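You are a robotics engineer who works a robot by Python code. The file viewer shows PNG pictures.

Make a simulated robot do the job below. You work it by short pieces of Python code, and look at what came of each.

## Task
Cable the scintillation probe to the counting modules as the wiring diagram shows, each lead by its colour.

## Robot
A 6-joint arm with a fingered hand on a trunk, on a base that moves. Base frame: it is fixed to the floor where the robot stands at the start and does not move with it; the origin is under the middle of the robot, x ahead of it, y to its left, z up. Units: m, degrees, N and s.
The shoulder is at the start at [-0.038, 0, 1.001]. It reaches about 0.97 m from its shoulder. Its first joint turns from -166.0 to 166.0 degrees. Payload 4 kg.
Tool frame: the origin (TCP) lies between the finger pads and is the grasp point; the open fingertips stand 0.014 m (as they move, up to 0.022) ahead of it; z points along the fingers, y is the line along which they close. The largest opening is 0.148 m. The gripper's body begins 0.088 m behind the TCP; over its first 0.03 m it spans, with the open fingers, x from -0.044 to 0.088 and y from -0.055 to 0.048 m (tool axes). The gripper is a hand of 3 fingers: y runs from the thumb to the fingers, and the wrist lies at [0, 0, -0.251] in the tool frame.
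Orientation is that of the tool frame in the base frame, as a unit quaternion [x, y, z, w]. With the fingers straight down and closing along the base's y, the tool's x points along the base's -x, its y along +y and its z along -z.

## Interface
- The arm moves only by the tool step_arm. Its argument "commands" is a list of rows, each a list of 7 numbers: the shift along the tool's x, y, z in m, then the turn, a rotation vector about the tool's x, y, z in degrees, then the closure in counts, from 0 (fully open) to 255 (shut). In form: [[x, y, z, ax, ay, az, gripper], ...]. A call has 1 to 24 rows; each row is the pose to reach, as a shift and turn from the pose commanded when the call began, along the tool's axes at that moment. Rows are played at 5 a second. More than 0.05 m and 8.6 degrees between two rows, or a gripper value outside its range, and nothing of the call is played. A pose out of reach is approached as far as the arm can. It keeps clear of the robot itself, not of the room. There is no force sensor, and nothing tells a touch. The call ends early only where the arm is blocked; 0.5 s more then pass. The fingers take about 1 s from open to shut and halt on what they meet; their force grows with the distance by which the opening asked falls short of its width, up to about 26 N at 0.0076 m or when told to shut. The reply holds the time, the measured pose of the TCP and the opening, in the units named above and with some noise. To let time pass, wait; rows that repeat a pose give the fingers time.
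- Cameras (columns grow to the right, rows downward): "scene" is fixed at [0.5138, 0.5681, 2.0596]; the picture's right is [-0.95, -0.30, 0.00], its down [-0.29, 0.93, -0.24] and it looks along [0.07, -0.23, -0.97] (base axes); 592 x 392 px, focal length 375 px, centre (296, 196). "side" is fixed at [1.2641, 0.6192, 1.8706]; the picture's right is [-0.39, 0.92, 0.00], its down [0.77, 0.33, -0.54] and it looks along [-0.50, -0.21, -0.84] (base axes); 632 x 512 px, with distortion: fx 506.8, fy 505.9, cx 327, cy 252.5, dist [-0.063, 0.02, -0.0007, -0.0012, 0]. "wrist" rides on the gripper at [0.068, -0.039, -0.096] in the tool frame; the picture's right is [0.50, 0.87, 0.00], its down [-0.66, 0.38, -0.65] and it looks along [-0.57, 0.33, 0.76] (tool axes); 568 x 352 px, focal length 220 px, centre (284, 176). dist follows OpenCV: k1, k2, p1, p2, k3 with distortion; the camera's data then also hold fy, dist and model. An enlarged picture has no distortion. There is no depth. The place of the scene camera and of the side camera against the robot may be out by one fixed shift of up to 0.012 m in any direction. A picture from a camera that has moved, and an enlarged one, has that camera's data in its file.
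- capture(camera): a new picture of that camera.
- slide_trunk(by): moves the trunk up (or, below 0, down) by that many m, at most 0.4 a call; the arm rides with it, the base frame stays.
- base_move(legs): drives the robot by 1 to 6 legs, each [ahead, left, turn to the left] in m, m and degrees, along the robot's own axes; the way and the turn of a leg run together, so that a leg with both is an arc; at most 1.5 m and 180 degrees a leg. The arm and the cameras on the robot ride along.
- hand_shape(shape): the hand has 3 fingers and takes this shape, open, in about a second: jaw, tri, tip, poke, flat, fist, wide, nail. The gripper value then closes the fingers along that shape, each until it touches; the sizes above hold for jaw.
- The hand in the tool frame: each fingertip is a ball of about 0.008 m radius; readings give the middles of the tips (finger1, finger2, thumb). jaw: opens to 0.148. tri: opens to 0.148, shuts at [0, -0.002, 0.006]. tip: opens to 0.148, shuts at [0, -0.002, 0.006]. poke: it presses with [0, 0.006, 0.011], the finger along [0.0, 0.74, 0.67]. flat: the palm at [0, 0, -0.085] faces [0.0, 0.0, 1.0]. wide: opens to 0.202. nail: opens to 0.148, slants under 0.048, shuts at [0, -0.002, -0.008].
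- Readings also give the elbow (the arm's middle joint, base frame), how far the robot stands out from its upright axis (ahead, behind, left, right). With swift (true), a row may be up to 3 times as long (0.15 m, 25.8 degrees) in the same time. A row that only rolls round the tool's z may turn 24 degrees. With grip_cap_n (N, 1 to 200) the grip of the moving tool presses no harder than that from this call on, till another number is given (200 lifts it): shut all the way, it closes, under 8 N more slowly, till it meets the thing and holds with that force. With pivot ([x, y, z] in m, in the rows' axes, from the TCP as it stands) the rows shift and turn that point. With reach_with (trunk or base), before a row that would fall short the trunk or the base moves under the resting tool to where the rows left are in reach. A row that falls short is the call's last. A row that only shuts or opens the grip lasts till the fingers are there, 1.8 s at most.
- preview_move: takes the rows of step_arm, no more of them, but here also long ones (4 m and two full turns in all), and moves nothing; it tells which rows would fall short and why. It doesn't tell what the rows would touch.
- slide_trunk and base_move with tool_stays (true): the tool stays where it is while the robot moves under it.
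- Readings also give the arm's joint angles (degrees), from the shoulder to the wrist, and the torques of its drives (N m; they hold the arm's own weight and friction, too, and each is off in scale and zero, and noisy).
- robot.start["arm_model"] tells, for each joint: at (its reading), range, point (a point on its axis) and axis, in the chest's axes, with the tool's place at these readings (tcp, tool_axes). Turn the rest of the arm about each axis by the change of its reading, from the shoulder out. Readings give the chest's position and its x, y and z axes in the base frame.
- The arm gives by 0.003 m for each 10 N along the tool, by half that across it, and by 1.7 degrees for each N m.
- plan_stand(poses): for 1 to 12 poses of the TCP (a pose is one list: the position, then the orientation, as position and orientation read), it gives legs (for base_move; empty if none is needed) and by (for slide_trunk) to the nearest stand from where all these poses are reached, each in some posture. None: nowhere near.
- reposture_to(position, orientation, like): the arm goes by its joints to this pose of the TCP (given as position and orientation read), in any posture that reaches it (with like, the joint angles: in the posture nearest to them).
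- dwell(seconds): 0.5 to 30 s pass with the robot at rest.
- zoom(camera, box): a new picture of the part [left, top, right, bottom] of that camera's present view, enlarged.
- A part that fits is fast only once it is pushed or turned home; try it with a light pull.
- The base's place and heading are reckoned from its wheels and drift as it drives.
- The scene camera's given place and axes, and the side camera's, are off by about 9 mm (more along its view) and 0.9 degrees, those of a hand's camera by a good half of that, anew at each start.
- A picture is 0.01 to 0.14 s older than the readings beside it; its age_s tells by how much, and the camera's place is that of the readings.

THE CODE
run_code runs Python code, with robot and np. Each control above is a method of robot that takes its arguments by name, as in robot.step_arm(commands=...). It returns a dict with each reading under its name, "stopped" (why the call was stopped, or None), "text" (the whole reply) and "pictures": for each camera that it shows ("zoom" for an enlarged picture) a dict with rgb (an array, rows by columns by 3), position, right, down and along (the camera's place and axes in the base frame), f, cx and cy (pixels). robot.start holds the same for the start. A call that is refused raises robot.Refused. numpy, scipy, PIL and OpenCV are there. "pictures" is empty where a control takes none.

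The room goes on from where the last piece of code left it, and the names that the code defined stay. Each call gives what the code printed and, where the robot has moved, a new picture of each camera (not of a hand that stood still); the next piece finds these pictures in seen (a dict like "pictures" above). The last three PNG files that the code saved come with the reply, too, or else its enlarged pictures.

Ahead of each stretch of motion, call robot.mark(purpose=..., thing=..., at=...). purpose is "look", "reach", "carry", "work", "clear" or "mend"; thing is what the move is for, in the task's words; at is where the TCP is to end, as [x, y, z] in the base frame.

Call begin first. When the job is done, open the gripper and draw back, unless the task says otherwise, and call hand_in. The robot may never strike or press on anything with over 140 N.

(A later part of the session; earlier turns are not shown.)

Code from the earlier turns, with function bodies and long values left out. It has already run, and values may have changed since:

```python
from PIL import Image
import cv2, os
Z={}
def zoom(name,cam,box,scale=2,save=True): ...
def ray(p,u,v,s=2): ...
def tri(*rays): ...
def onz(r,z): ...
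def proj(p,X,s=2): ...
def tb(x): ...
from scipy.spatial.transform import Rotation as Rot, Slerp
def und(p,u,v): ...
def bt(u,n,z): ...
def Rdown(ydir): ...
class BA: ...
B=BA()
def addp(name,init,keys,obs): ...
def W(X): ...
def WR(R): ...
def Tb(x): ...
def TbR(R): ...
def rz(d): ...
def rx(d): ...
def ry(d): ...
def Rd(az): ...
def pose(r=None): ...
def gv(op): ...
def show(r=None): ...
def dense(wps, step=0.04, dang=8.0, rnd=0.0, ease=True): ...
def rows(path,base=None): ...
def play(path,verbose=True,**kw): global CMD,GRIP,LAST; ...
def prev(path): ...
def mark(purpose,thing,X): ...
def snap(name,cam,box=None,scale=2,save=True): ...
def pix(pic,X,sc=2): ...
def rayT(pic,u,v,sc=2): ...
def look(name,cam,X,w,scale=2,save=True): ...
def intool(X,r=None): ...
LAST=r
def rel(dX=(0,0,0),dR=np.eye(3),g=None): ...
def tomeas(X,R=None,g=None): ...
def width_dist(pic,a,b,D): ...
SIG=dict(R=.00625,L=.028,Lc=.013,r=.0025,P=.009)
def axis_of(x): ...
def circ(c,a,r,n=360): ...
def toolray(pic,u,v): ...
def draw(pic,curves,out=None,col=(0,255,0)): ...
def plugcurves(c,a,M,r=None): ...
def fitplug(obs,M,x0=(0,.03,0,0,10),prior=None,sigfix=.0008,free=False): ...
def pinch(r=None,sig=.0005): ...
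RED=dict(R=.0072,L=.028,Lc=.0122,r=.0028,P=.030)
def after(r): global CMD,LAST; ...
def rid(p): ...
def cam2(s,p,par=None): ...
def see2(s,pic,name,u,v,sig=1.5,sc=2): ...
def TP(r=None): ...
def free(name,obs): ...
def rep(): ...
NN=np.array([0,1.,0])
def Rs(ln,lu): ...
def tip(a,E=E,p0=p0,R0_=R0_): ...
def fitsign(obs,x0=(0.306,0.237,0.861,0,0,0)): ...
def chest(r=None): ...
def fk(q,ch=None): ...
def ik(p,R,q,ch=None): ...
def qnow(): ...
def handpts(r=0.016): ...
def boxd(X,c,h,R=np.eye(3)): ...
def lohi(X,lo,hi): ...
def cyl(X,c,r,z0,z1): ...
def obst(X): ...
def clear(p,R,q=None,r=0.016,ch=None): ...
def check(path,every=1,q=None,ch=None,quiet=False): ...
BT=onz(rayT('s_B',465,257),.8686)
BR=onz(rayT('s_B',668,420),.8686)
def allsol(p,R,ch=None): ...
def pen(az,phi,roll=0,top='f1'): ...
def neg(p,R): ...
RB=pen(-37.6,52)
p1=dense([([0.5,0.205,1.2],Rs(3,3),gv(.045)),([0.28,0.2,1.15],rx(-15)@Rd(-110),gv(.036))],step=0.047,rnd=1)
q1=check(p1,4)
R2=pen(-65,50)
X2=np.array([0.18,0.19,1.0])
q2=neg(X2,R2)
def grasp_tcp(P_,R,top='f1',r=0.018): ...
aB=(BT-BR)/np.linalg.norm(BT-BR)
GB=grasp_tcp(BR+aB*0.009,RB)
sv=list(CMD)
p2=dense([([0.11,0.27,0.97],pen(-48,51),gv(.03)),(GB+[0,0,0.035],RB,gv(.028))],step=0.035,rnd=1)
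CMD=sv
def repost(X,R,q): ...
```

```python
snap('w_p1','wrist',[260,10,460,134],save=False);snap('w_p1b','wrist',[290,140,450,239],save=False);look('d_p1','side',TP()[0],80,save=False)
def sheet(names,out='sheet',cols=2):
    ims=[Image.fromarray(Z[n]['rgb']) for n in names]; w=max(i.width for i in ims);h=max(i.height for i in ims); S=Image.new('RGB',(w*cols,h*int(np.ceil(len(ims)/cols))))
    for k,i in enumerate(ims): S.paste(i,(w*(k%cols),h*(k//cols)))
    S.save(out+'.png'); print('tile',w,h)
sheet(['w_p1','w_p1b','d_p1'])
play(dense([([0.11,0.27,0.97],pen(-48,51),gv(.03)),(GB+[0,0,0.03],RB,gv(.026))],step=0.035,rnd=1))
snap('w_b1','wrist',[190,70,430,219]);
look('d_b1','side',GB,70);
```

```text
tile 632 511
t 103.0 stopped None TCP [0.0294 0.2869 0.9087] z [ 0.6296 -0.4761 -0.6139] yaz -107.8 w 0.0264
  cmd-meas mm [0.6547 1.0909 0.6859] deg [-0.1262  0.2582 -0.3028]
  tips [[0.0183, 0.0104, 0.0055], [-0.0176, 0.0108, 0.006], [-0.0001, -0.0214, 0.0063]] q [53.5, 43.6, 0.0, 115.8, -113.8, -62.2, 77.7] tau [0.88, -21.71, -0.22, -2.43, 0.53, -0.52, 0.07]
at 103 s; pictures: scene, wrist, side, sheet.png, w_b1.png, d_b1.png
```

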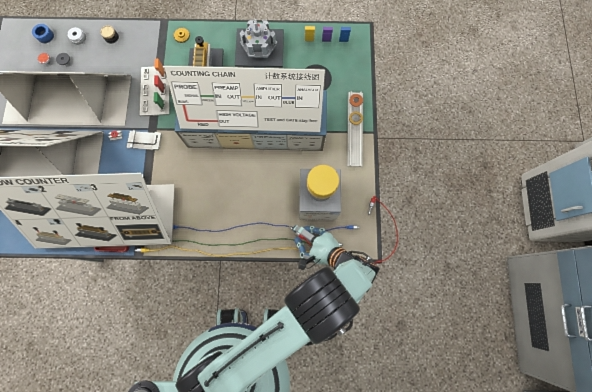

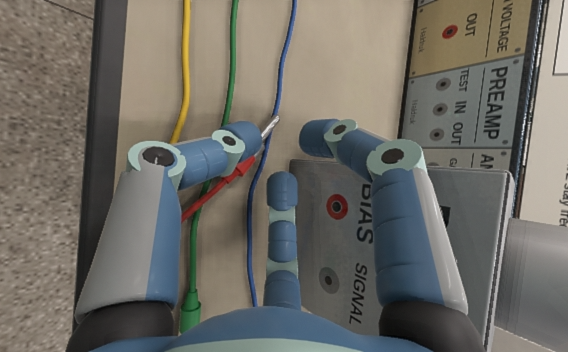

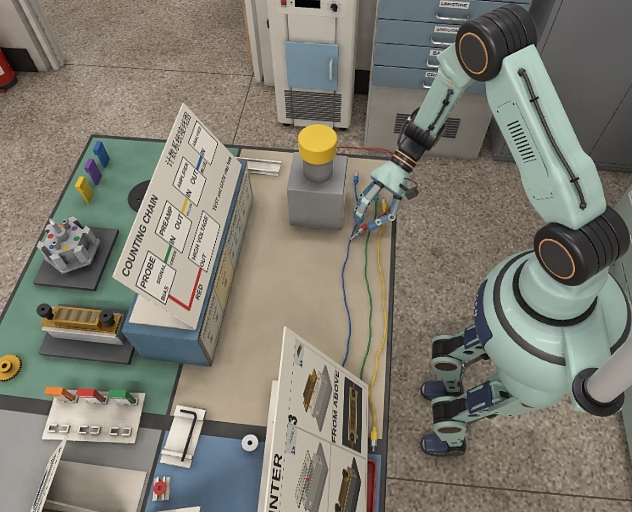

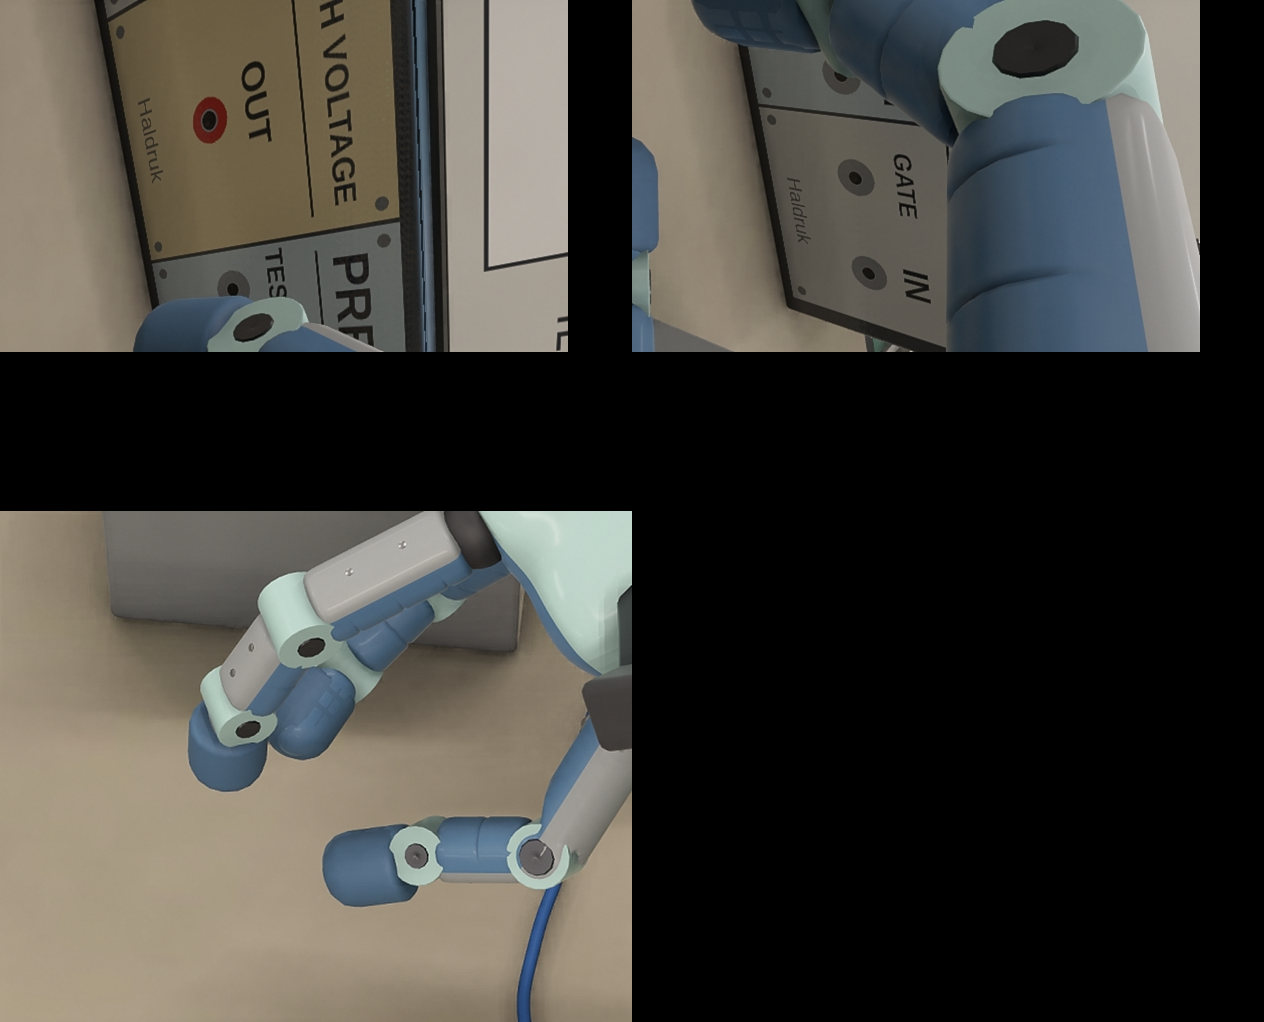

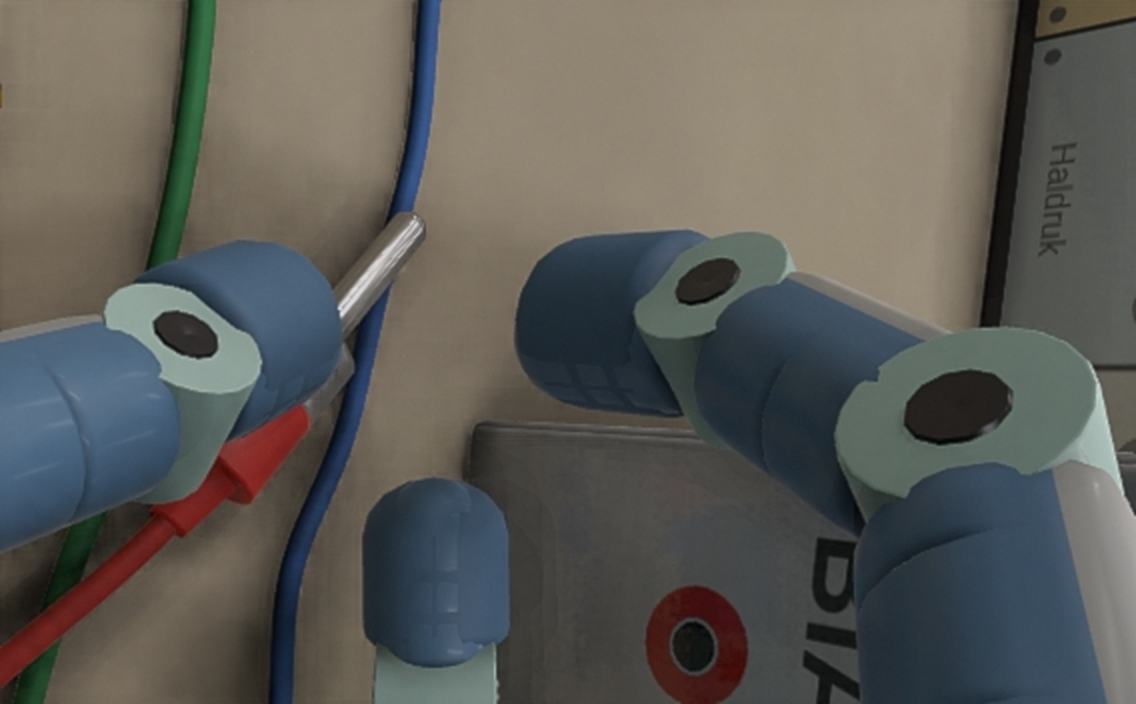

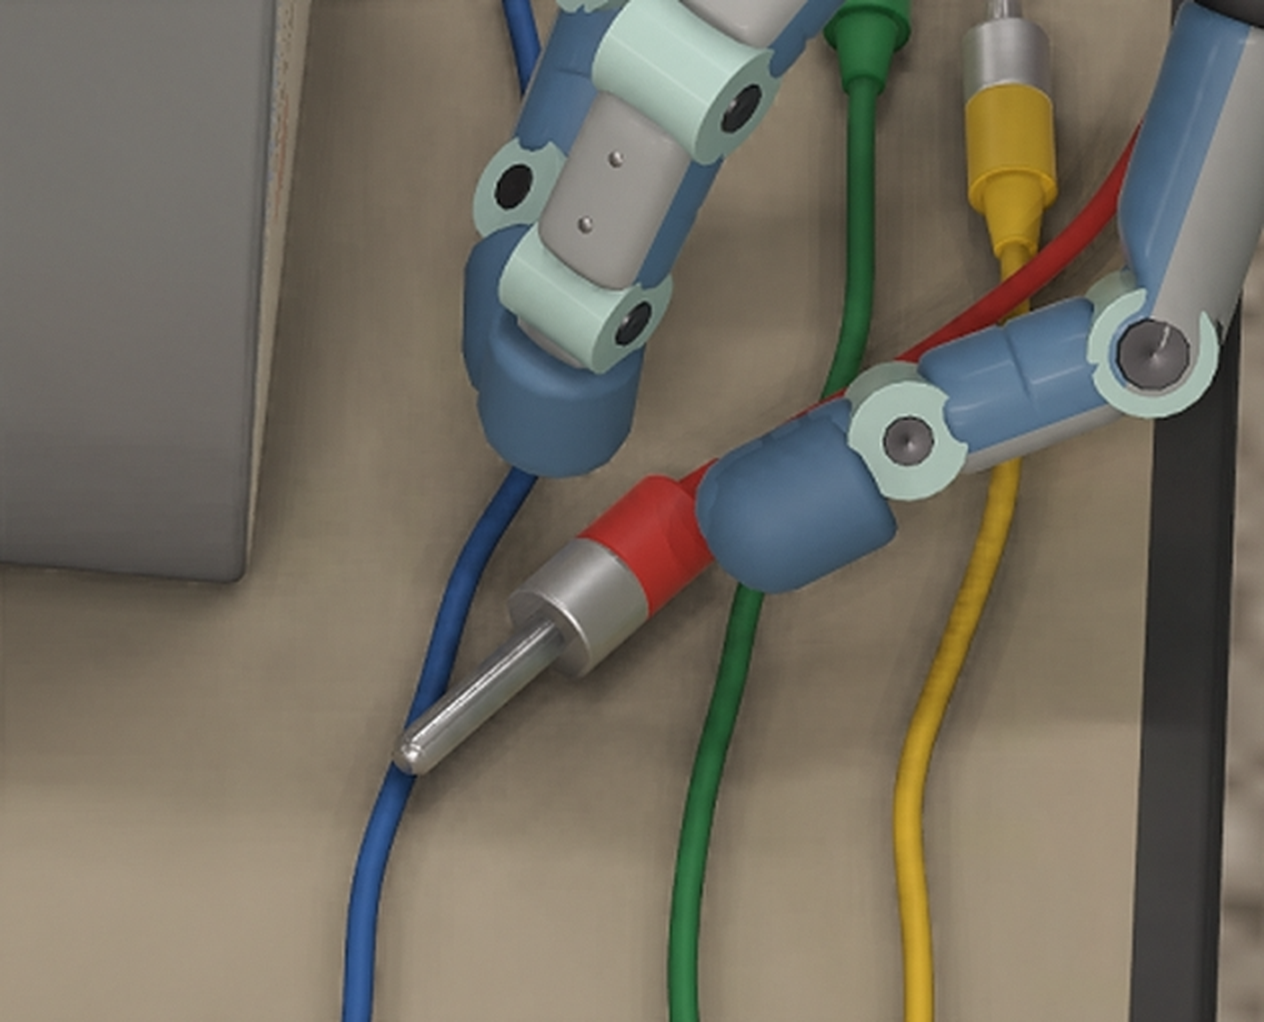

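```python
SOCK=['amp in','amp out','hv out','test','pre in','pre out','gate','an in','bias','signal']
def findsock(pic,name,verbose=True):
    p=Z[pic]; g=cv2.GaussianBlur(p['rgb'].astype(np.float32).mean(2),(0,0),0.7); X=B.X(name)
    C=pix(pic,circ(X,NN,.0033,24),1); c=pix(pic,X,1); s=np.abs(C-c).max()
    if not(s<c[0]<g.shape[1]-s and s<c[1]<g.shape[0]-s): return None
    ring=pix(pic,circ(X,NN,.0062,24),1)-c; inn=pix(pic,circ(X,NN,.002,24),1)-c; best=None
    rr=int(1.2*s)+2; dx,dy=np.meshgrid(np.arange(-rr,rr+1),np.arange(-rr,rr+1)); red=p['rgb'][...,0].astype(np.float32)
    def samp(P_): return np.stack([cv2.remap(red,(c[0]+dx+a-.5).astype(np.float32),(c[1]+dy+b-.5).astype(np.float32),cv2.INTER_LINEAR) for a,b in P_])
    I=samp(inn);Rg_=samp(ring); sc=np.percentile(Rg_,15,axis=0)-I.max(0); i=np.unravel_index(sc.argmax(),sc.shape)
    if sc[i]<8: return None
    c2=c+[dx[i],dy[i]]; th_=(I[:,i[0],i[1]].mean()+np.median(Rg_[:,i[0],i[1]]))/2
    m=np.zeros(g.shape,np.uint8); cv2.fillPoly(m,[np.round(pix(pic,circ(X,NN,.0052,24),1)-c+c2-.5).astype(np.int32)],1)
    w=(m>0)&(cv2.GaussianBlur(red,(0,0),.7)<th_); n,lab=cv2.connectedComponents(w.astype(np.uint8)); l=lab[int(c2[1]),int(c2[0])]
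    if l==0: return None
    yy,xx=np.nonzero(lab==l); u=np.array([xx.mean()+.5,yy.mean()+.5])*2
    area=len(xx)/cv2.contourArea(C.astype(np.float32))
    if verbose: print(pic,name,u.round(1),'off',(u-2*c).round(1),'area %.2f'%area)
    return u
def addsock(pic,names,sig=1.5):
    for n in names:
        u=findsock(pic,n)
        if u is not None: B.see(pic,n,u[0],u[1],sig)
snap('w_b1s','wrist',[290,170,450,310],save=False);snap('w_b1t','wrist',[390,10,560,160],save=False)
addsock('w_p1',['hv out','test']);addsock('w_p1b',['gate','an in']);addsock('w_b1s',['bias','signal']);addsock('w_b1t',['hv out','test','pre in','pre out'])
free('b1a',[('w_b1',708,280,2),('d_b1',632,323,2)]);free('b1b',[('w_b1',185,334,2),('d_b1',908,441,2)]);free('b1c',[('w_b1',958,406,2),('d_b1',741,108,2)])
addp('B2tip',BT,(None,None,('zt',.0072)),[('w_b1',411,228,2),('d_b1',414,754,2),('s_B',473,265,2)]);addp('B2boot',BR,(None,None,('zt',.0072)),[('w_b1',166,521,2),('s_B',707,449,2)])
import time;t=time.time();B.solve(2.5);print(time.time()-t);rep()
a,b=B.X('B2tip'),B.X('B2boot');print(a,b,np.linalg.norm(a-b),np.degrees(np.arctan2(*(a-b)[[1,0]])))
p,R=TP(); T_=np.array(LAST['fingertips']); print([p+R@t for t in T_], 'pinch mid',p+R@(T_[1]+T_[2])/2)
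```

```text
w_p1 hv out [418.5 241. ] off [-9.  -7.1] area 1.25
w_p1 test [465.7 579.2] off [-6.  -5.9] area 0.87
w_p1b gate [446.8 356. ] off [-1.5 -0.7] area 0.87
w_p1b an in [473.8 547. ] off [0.8 2.1] area 0.85
w_b1s bias [400.6 185.1] off [1.4 6.1] area 1.24
w_b1s signal [359.1 555.2] off [3.3 3.1] area 0.92
w_b1t hv out [580.9 102.6] off [ 1.5 -1.3] area 1.24
w_b1t test [549.8 348.5] off [ 1.9 -1.8] area 0.86
w_b1t pre in [535.  466.9] off [2.  0.8] area 0.84
w_b1t pre out [519.9 584.7] off [2.  0.9] area 0.86
s_mod1 bin top ff px [-1.8  7.1] mm [-0.4  1.6]
d_h2 fix px [ 0.4 11.4] mm [0.1 2.6]
cost 76.5 n 390
scene [-11.4127   4.1102   3.294 ] [-0.4182 -0.0055 -0.153 ]
side [-3.7002 -0.0932 -4.1222] [0.4781 0.7207 0.2406]
wrist [ 2.2459  4.7856 -2.799 ] [ 0.1467 -0.4869  0.598 ]
10.456493854522705
{'ox0': (0.6055, 0.0009), 'oy0': (0.1404, 0.0007), 'ot0': (0.2827, 0.0023), 'zt': (0.86, 0.0007), 'pu1': (0.0353, 0.0007), 'pn1': (0.235, 0.0005), 'pz': (0.9972, 0.0007), 'pu0': (-0.0824, 0.0007), 'bu1': (0.4179, 0.0009), 'bz': (0.9989, 0.0009), 'bu0': (-0.0386, 0.0007), 'su1': (0.5168, 0.0012), 'sn': (0.089, 0.001), 'sz': (1.1229, 0.0018), 'su0': (0.0974, 0.0009), 'sz0': (0.8646, 0.002), 'zs': (0.9136, 0.0007), 'pn0': (0.1072, 0.0005), 'bn0': (-0.1474, 0.0007), 'zp': (0.9137, 0.0007), 'zB': (0.8681, 0.0008), 'ox1': (0.6189, 0.0008), 'oy1': (0.1491, 0.0008), 'ot1': (0.3027, 0.0019), 'zdom': (0.8668, 0.0009), 'pnf': (0.2359, 0.0005)}
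[0.0655 0.2614 0.8672] [0.0144 0.3    0.8672] 0.06406387441997788 -37.14981613521262
[array([0.0441, 0.277 , 0.9217]), array([0.0183, 0.2738, 0.897 ]), array([0.0403, 0.3031, 0.8962])] pinch mid [0.0293 0.2884 0.8966]
at 103 s; pictures: 182_zoom.png, 183_zoom.png
```

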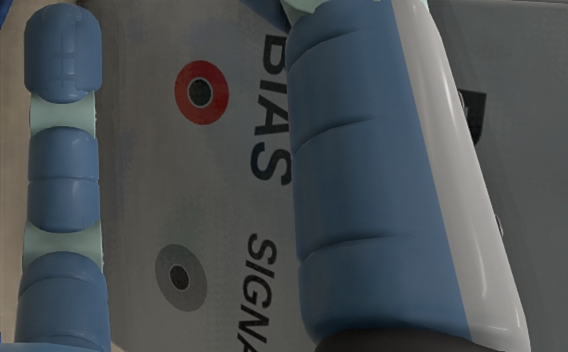

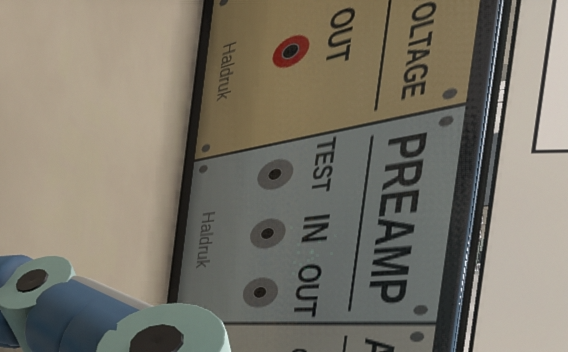

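```python
import inspect
print(TP()); print(GB, RB)
p=snap('w0','wrist',[0,0,568,352])
p=look('s0','side',np.array([.03,.29,.88]),160)
p=look('c0','scene',np.array([.03,.29,.88]),160)
```

```text
(array([0.0303, 0.2874, 0.9085]), array([[ 0.724 , -0.2827,  0.6292],
       [ 0.0721, -0.8761, -0.4767],
       [ 0.686 ,  0.3905, -0.6139]]))
[0.0301 0.288  0.8794] [[ 0.7275 -0.2845  0.6243]
 [ 0.0708 -0.874  -0.4808]
 [ 0.6824  0.394  -0.6157]]
at 103 s; pictures: w0.png, s0.png, c0.png
```

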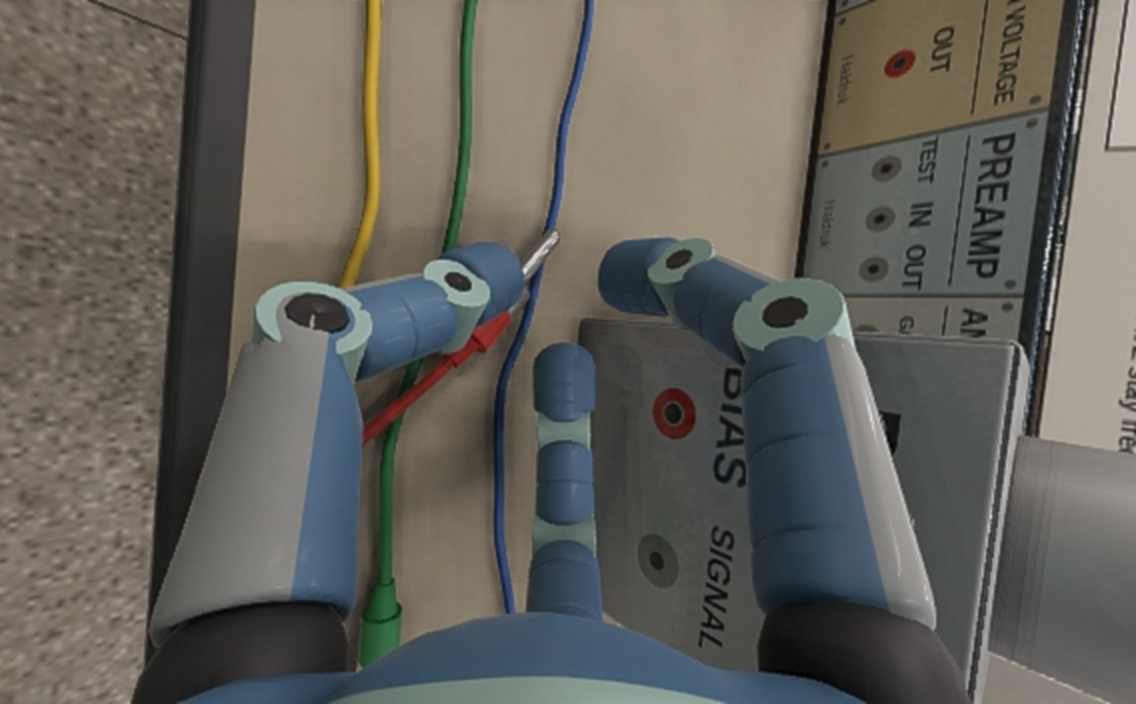

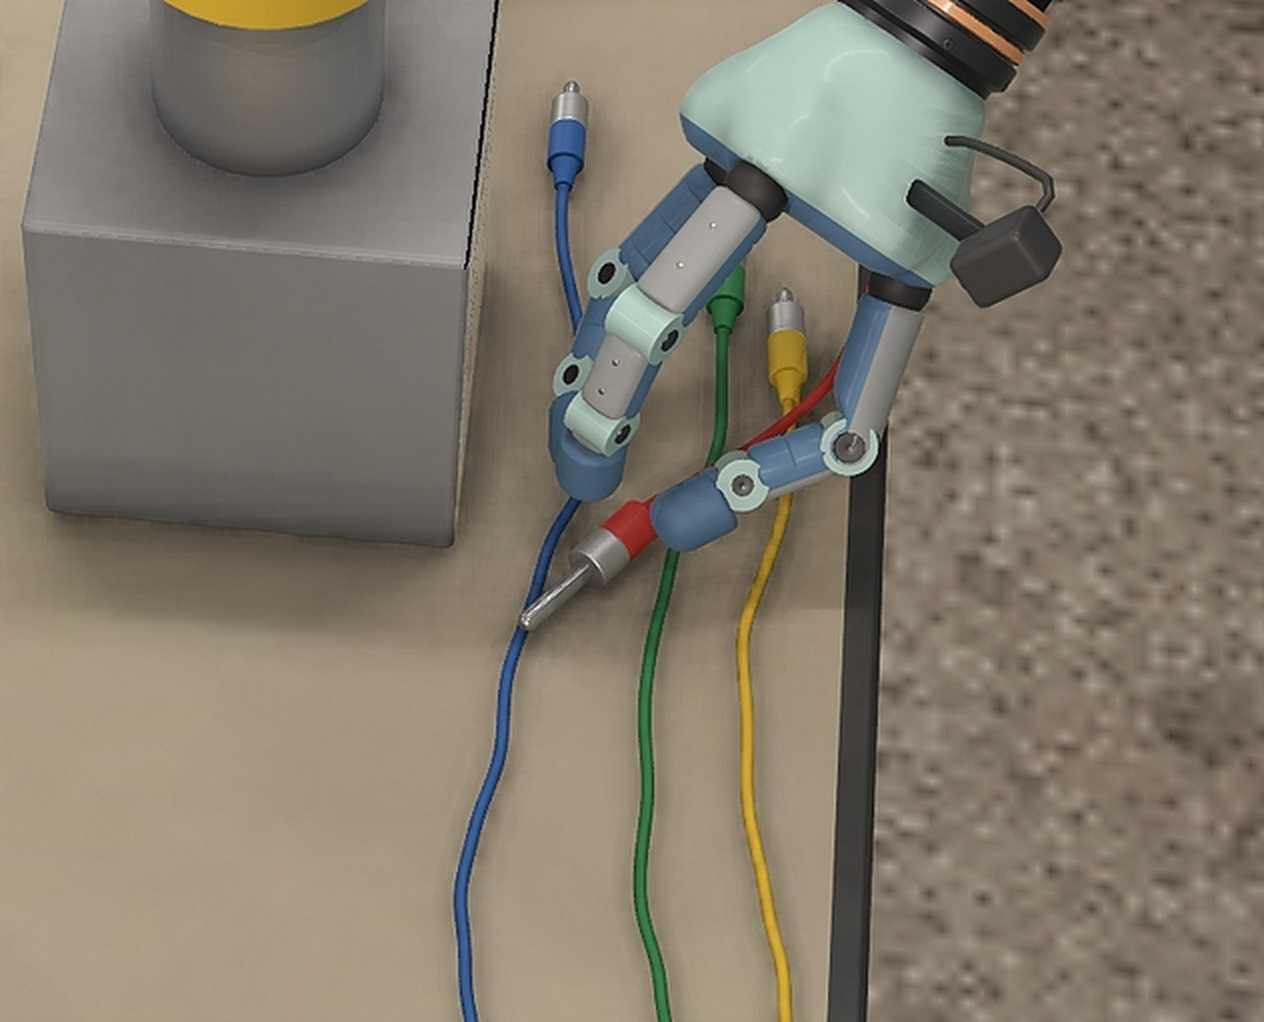

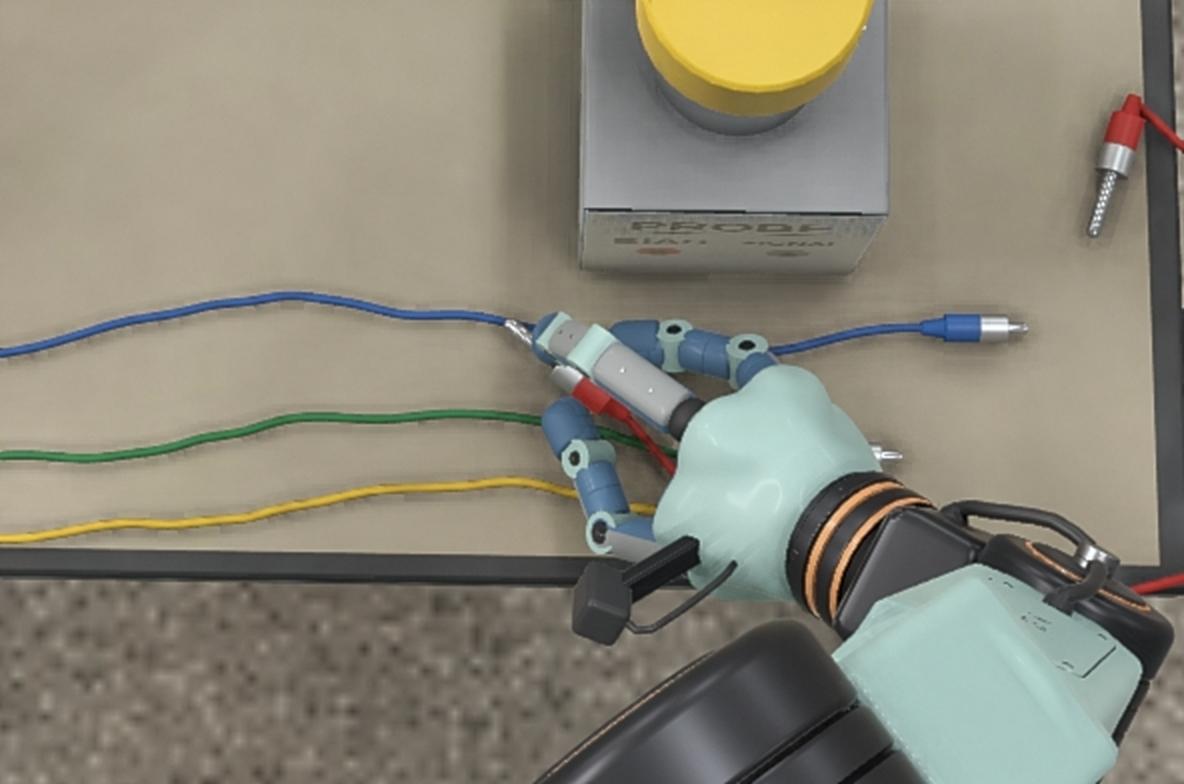

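```python
def tipsb(r=None):
    p,R=TP(r) if r is not None else TP(); return p+np.array((r or LAST)['fingertips'])@R.T
print(tipsb())
mark('reach','red lead',GB)
w1=tomeas(GB+[0,0,.001],RB)
play(dense([w1],step=0.016))
print(tipsb())
p=snap('w1','wrist',[184,76,384,200])
p=look('s1','side',np.array([.03,.29,.88]),100)
```

```text
[[0.0441 0.277  0.9217]
 [0.0183 0.2738 0.897 ]
 [0.0403 0.3031 0.8962]]
t 104.0 stopped None TCP [0.0305 0.2899 0.8827] z [ 0.6292 -0.4786 -0.6125] yaz -108.2 w 0.0268
  cmd-meas mm [-0.127  -1.2634 -1.4293] deg [-0.3211  0.696  -0.3555]
  tips [[0.0183, 0.0104, 0.0055], [-0.0176, 0.0108, 0.006], [0.0002, -0.0198, 0.0056]] q [53.5, 47.4, 0.0, 114.7, -112.6, -61.3, 75.2] tau [1.87, -19.87, -0.4, -3.37, 0.76, 0.59, -0.08]
[[0.0442 0.2794 0.896 ]
 [0.0185 0.2763 0.8711]
 [0.0399 0.3045 0.8717]]
at 104 s; pictures: scene, wrist, side, w1.png, s1.png
```

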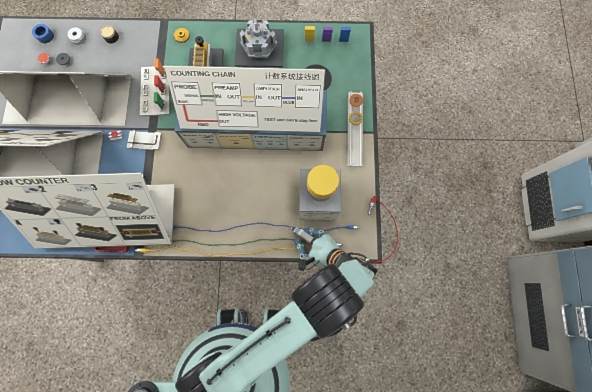

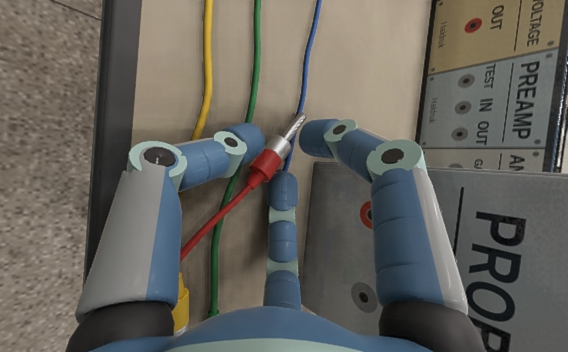

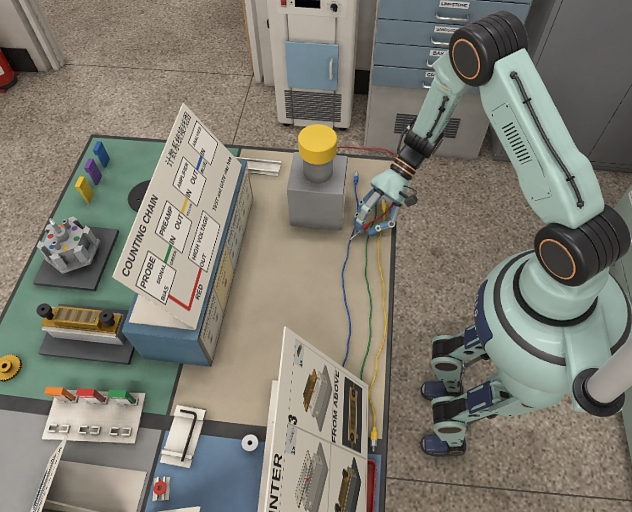

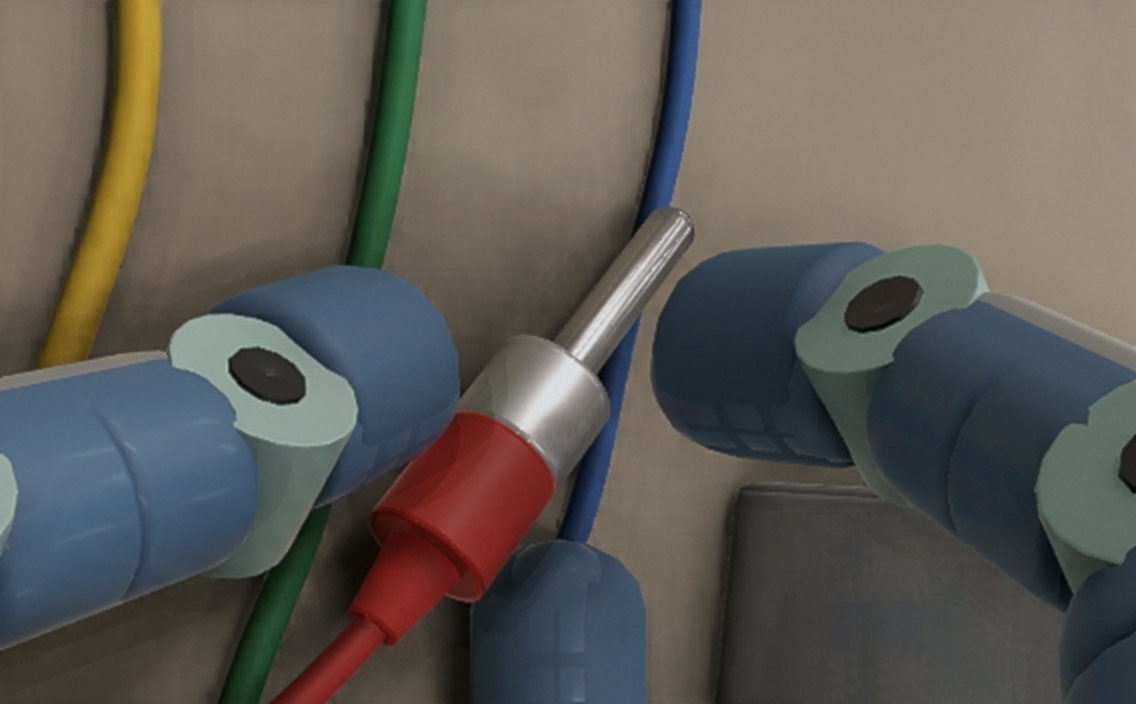

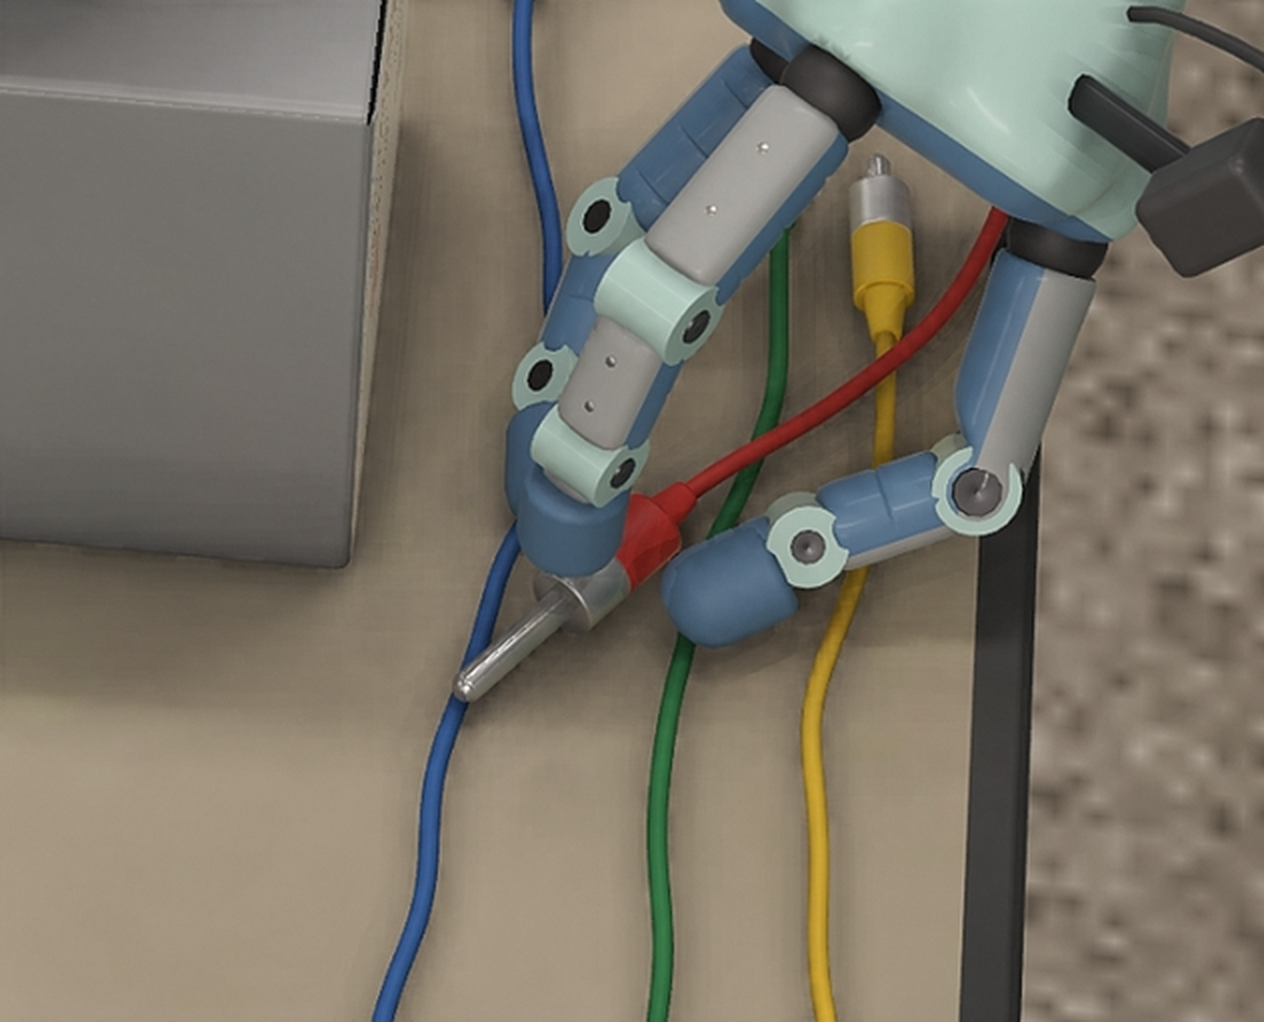

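```python
lat=np.array([np.sin(np.radians(37.1)),np.cos(np.radians(37.1)),0])
w1=rel(-.0012*lat+[0,0,-.0025],g=gv(.020))
w2=rel(-.0012*lat+[0,0,-.0045],g=gv(.016))
play([w1,w2])
print(tipsb())
p=snap('w1','wrist',[224,116,344,190])
p=look('s1','side',np.array([.03,.29,.88]),70)
```

```text
t 105.0 stopped None TCP [0.0321 0.2914 0.8799] z [ 0.6354 -0.4733 -0.6102] yaz -108.1 w 0.0205
  cmd-meas mm [-2.3718 -3.7359 -3.1293] deg [-0.659   1.1588 -0.5074]
  tips [[0.0096, 0.0061, 0.0029], [-0.0114, 0.0073, 0.0045], [0.0004, -0.017, 0.0056]] q [53.5, 47.9, 0.0, 114.3, -113.1, -61.5, 75.7] tau [2.36, -19.21, -0.5, -5.56, 2.9, 2.12, -0.38]
[[0.039  0.2853 0.8871]
 [0.0247 0.2821 0.872 ]
 [0.0408 0.3037 0.8703]]
at 105 s; pictures: scene, wrist, side, w1.png, s1.png
```

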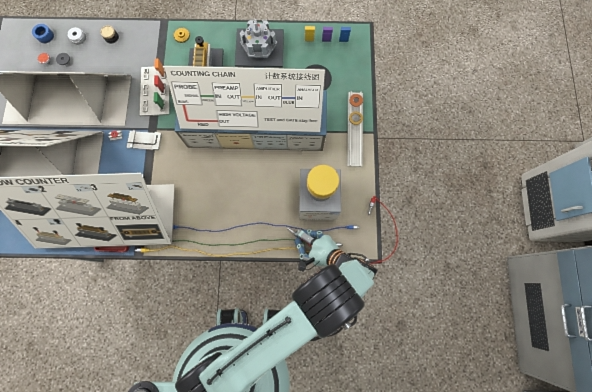

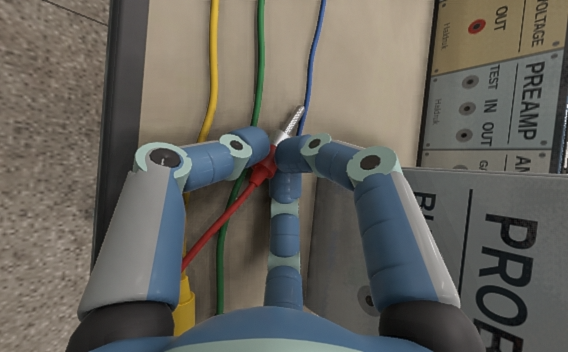

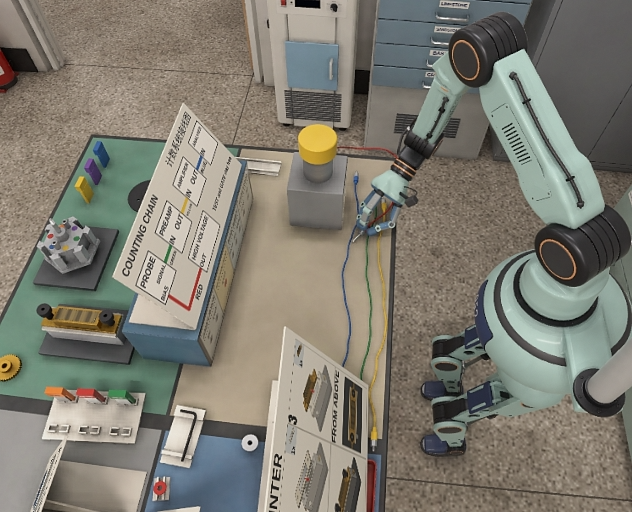

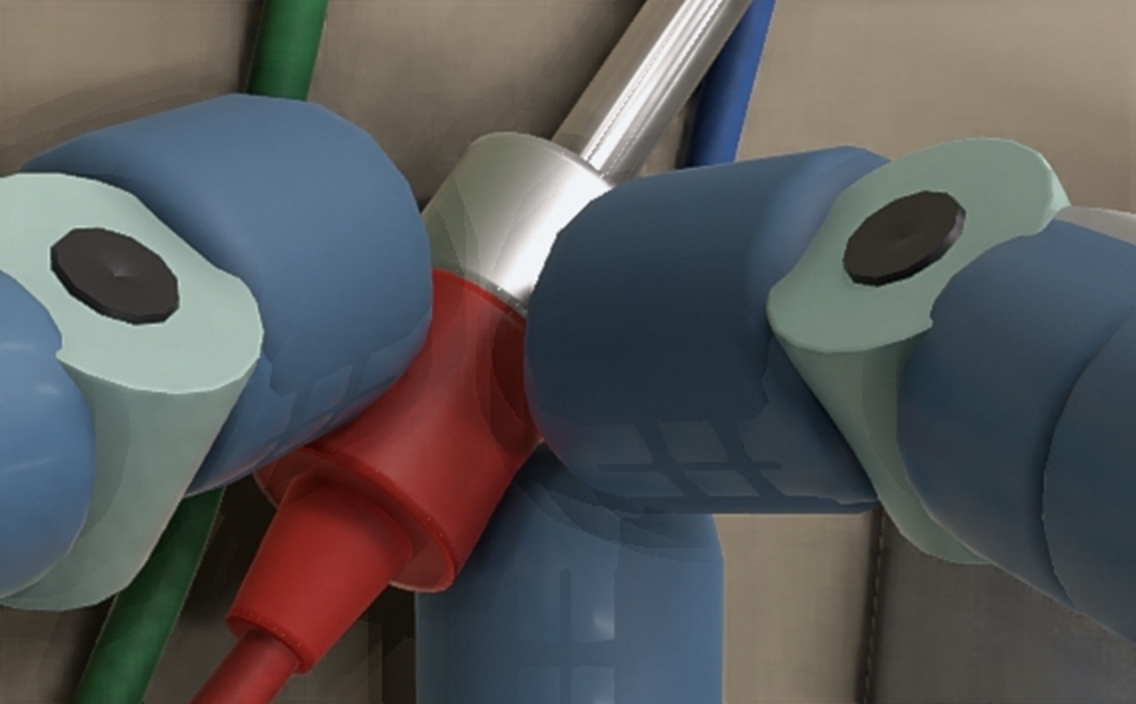

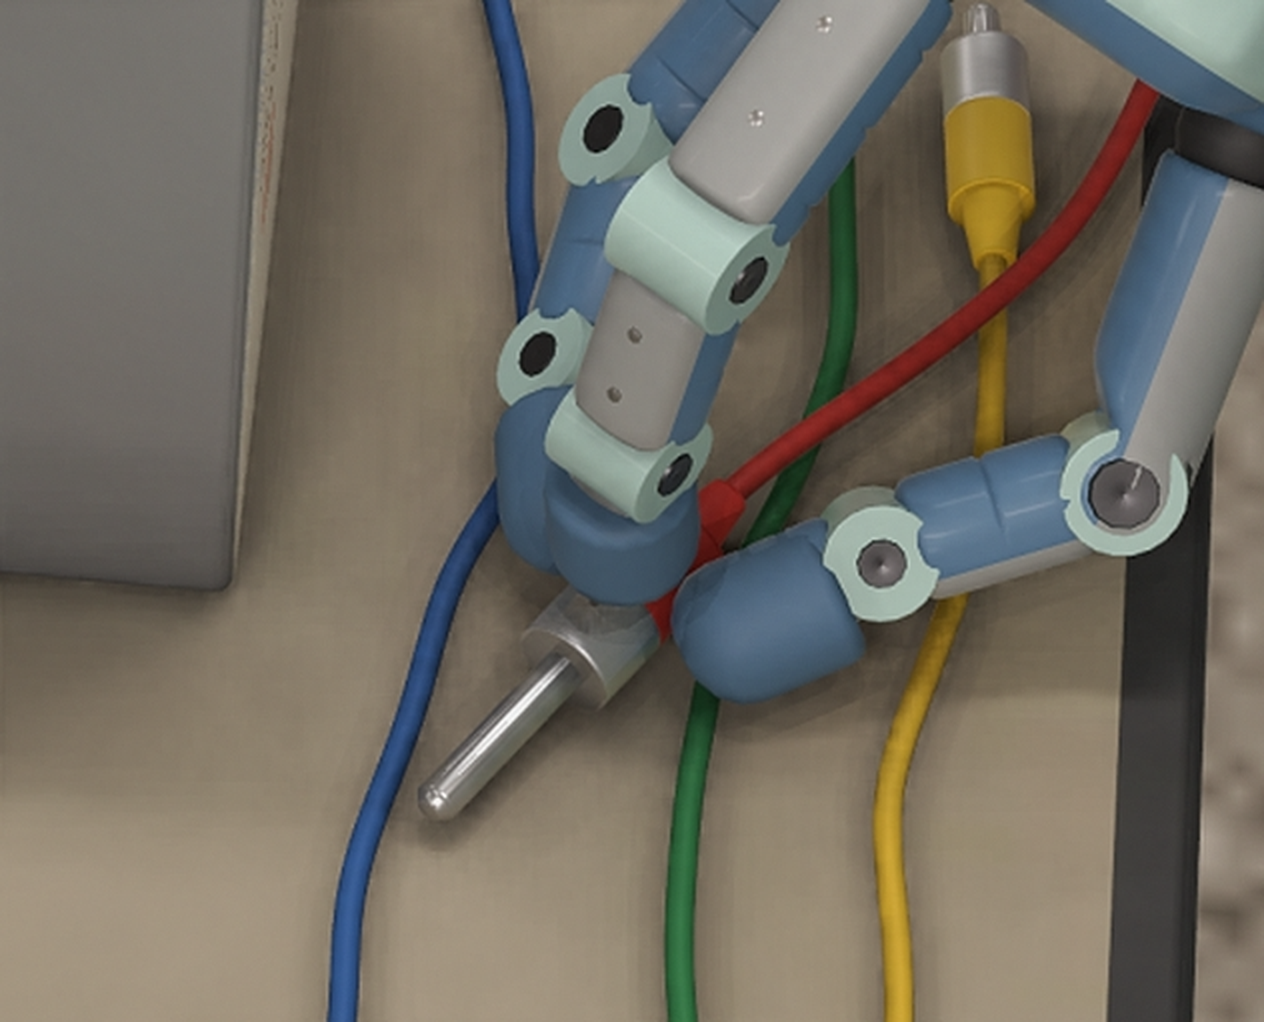

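```python
print(RED,SIG)
p,R=TP(); H_,Rr,Nm=handpts(.016); X=p+H_@R.T
for x,r_,n_ in zip(X,Rr,Nm):
    if x[2]-r_<.875: print(n_,x.round(4),r_,round((x[2]-r_-.86)*1000,1))
p=snap('w2','wrist',[214,86,374,186])
p=look('c1','scene',np.array([.04,.28,.88]),66)
```

```text
{'R': 0.0072, 'L': 0.028, 'Lc': 0.0122, 'r': 0.0028, 'P': 0.03} {'R': 0.00625, 'L': 0.028, 'Lc': 0.013, 'r': 0.0025, 'P': 0.009}
tip [0.0236 0.2806 0.8697] 0.008 1.7
f150 [0.0178 0.2805 0.8705] 0.0095 1.0
f150 [0.012  0.2804 0.8714] 0.0095 1.9
f150 [0.0062 0.2804 0.8722] 0.0095 2.7
f150 [0.0004 0.2803 0.8731] 0.0095 3.6
f150 [-0.0068  0.2821  0.8762] 0.011 5.2
f150 [-0.0141  0.2839  0.8792] 0.011 8.2
f150 [-0.0213  0.2856  0.8823] 0.011 11.3
f150 [-0.0286  0.2874  0.8854] 0.011 14.4
tip [0.0405 0.3026 0.8701] 0.008 2.1
f270 [0.0382 0.308  0.872 ] 0.0095 2.5
f270 [0.0358 0.3134 0.8739] 0.0095 4.4
f270 [0.0335 0.3188 0.8757] 0.0095 6.2
f270 [0.0312 0.3243 0.8776] 0.0095 8.1
f270 [0.0281 0.333  0.88  ] 0.011 9.0
f270 [0.025  0.3418 0.8824] 0.011 11.4
f270 [0.0219 0.3505 0.8847] 0.011 13.7
at 105 s; pictures: w2.png, c1.png
```

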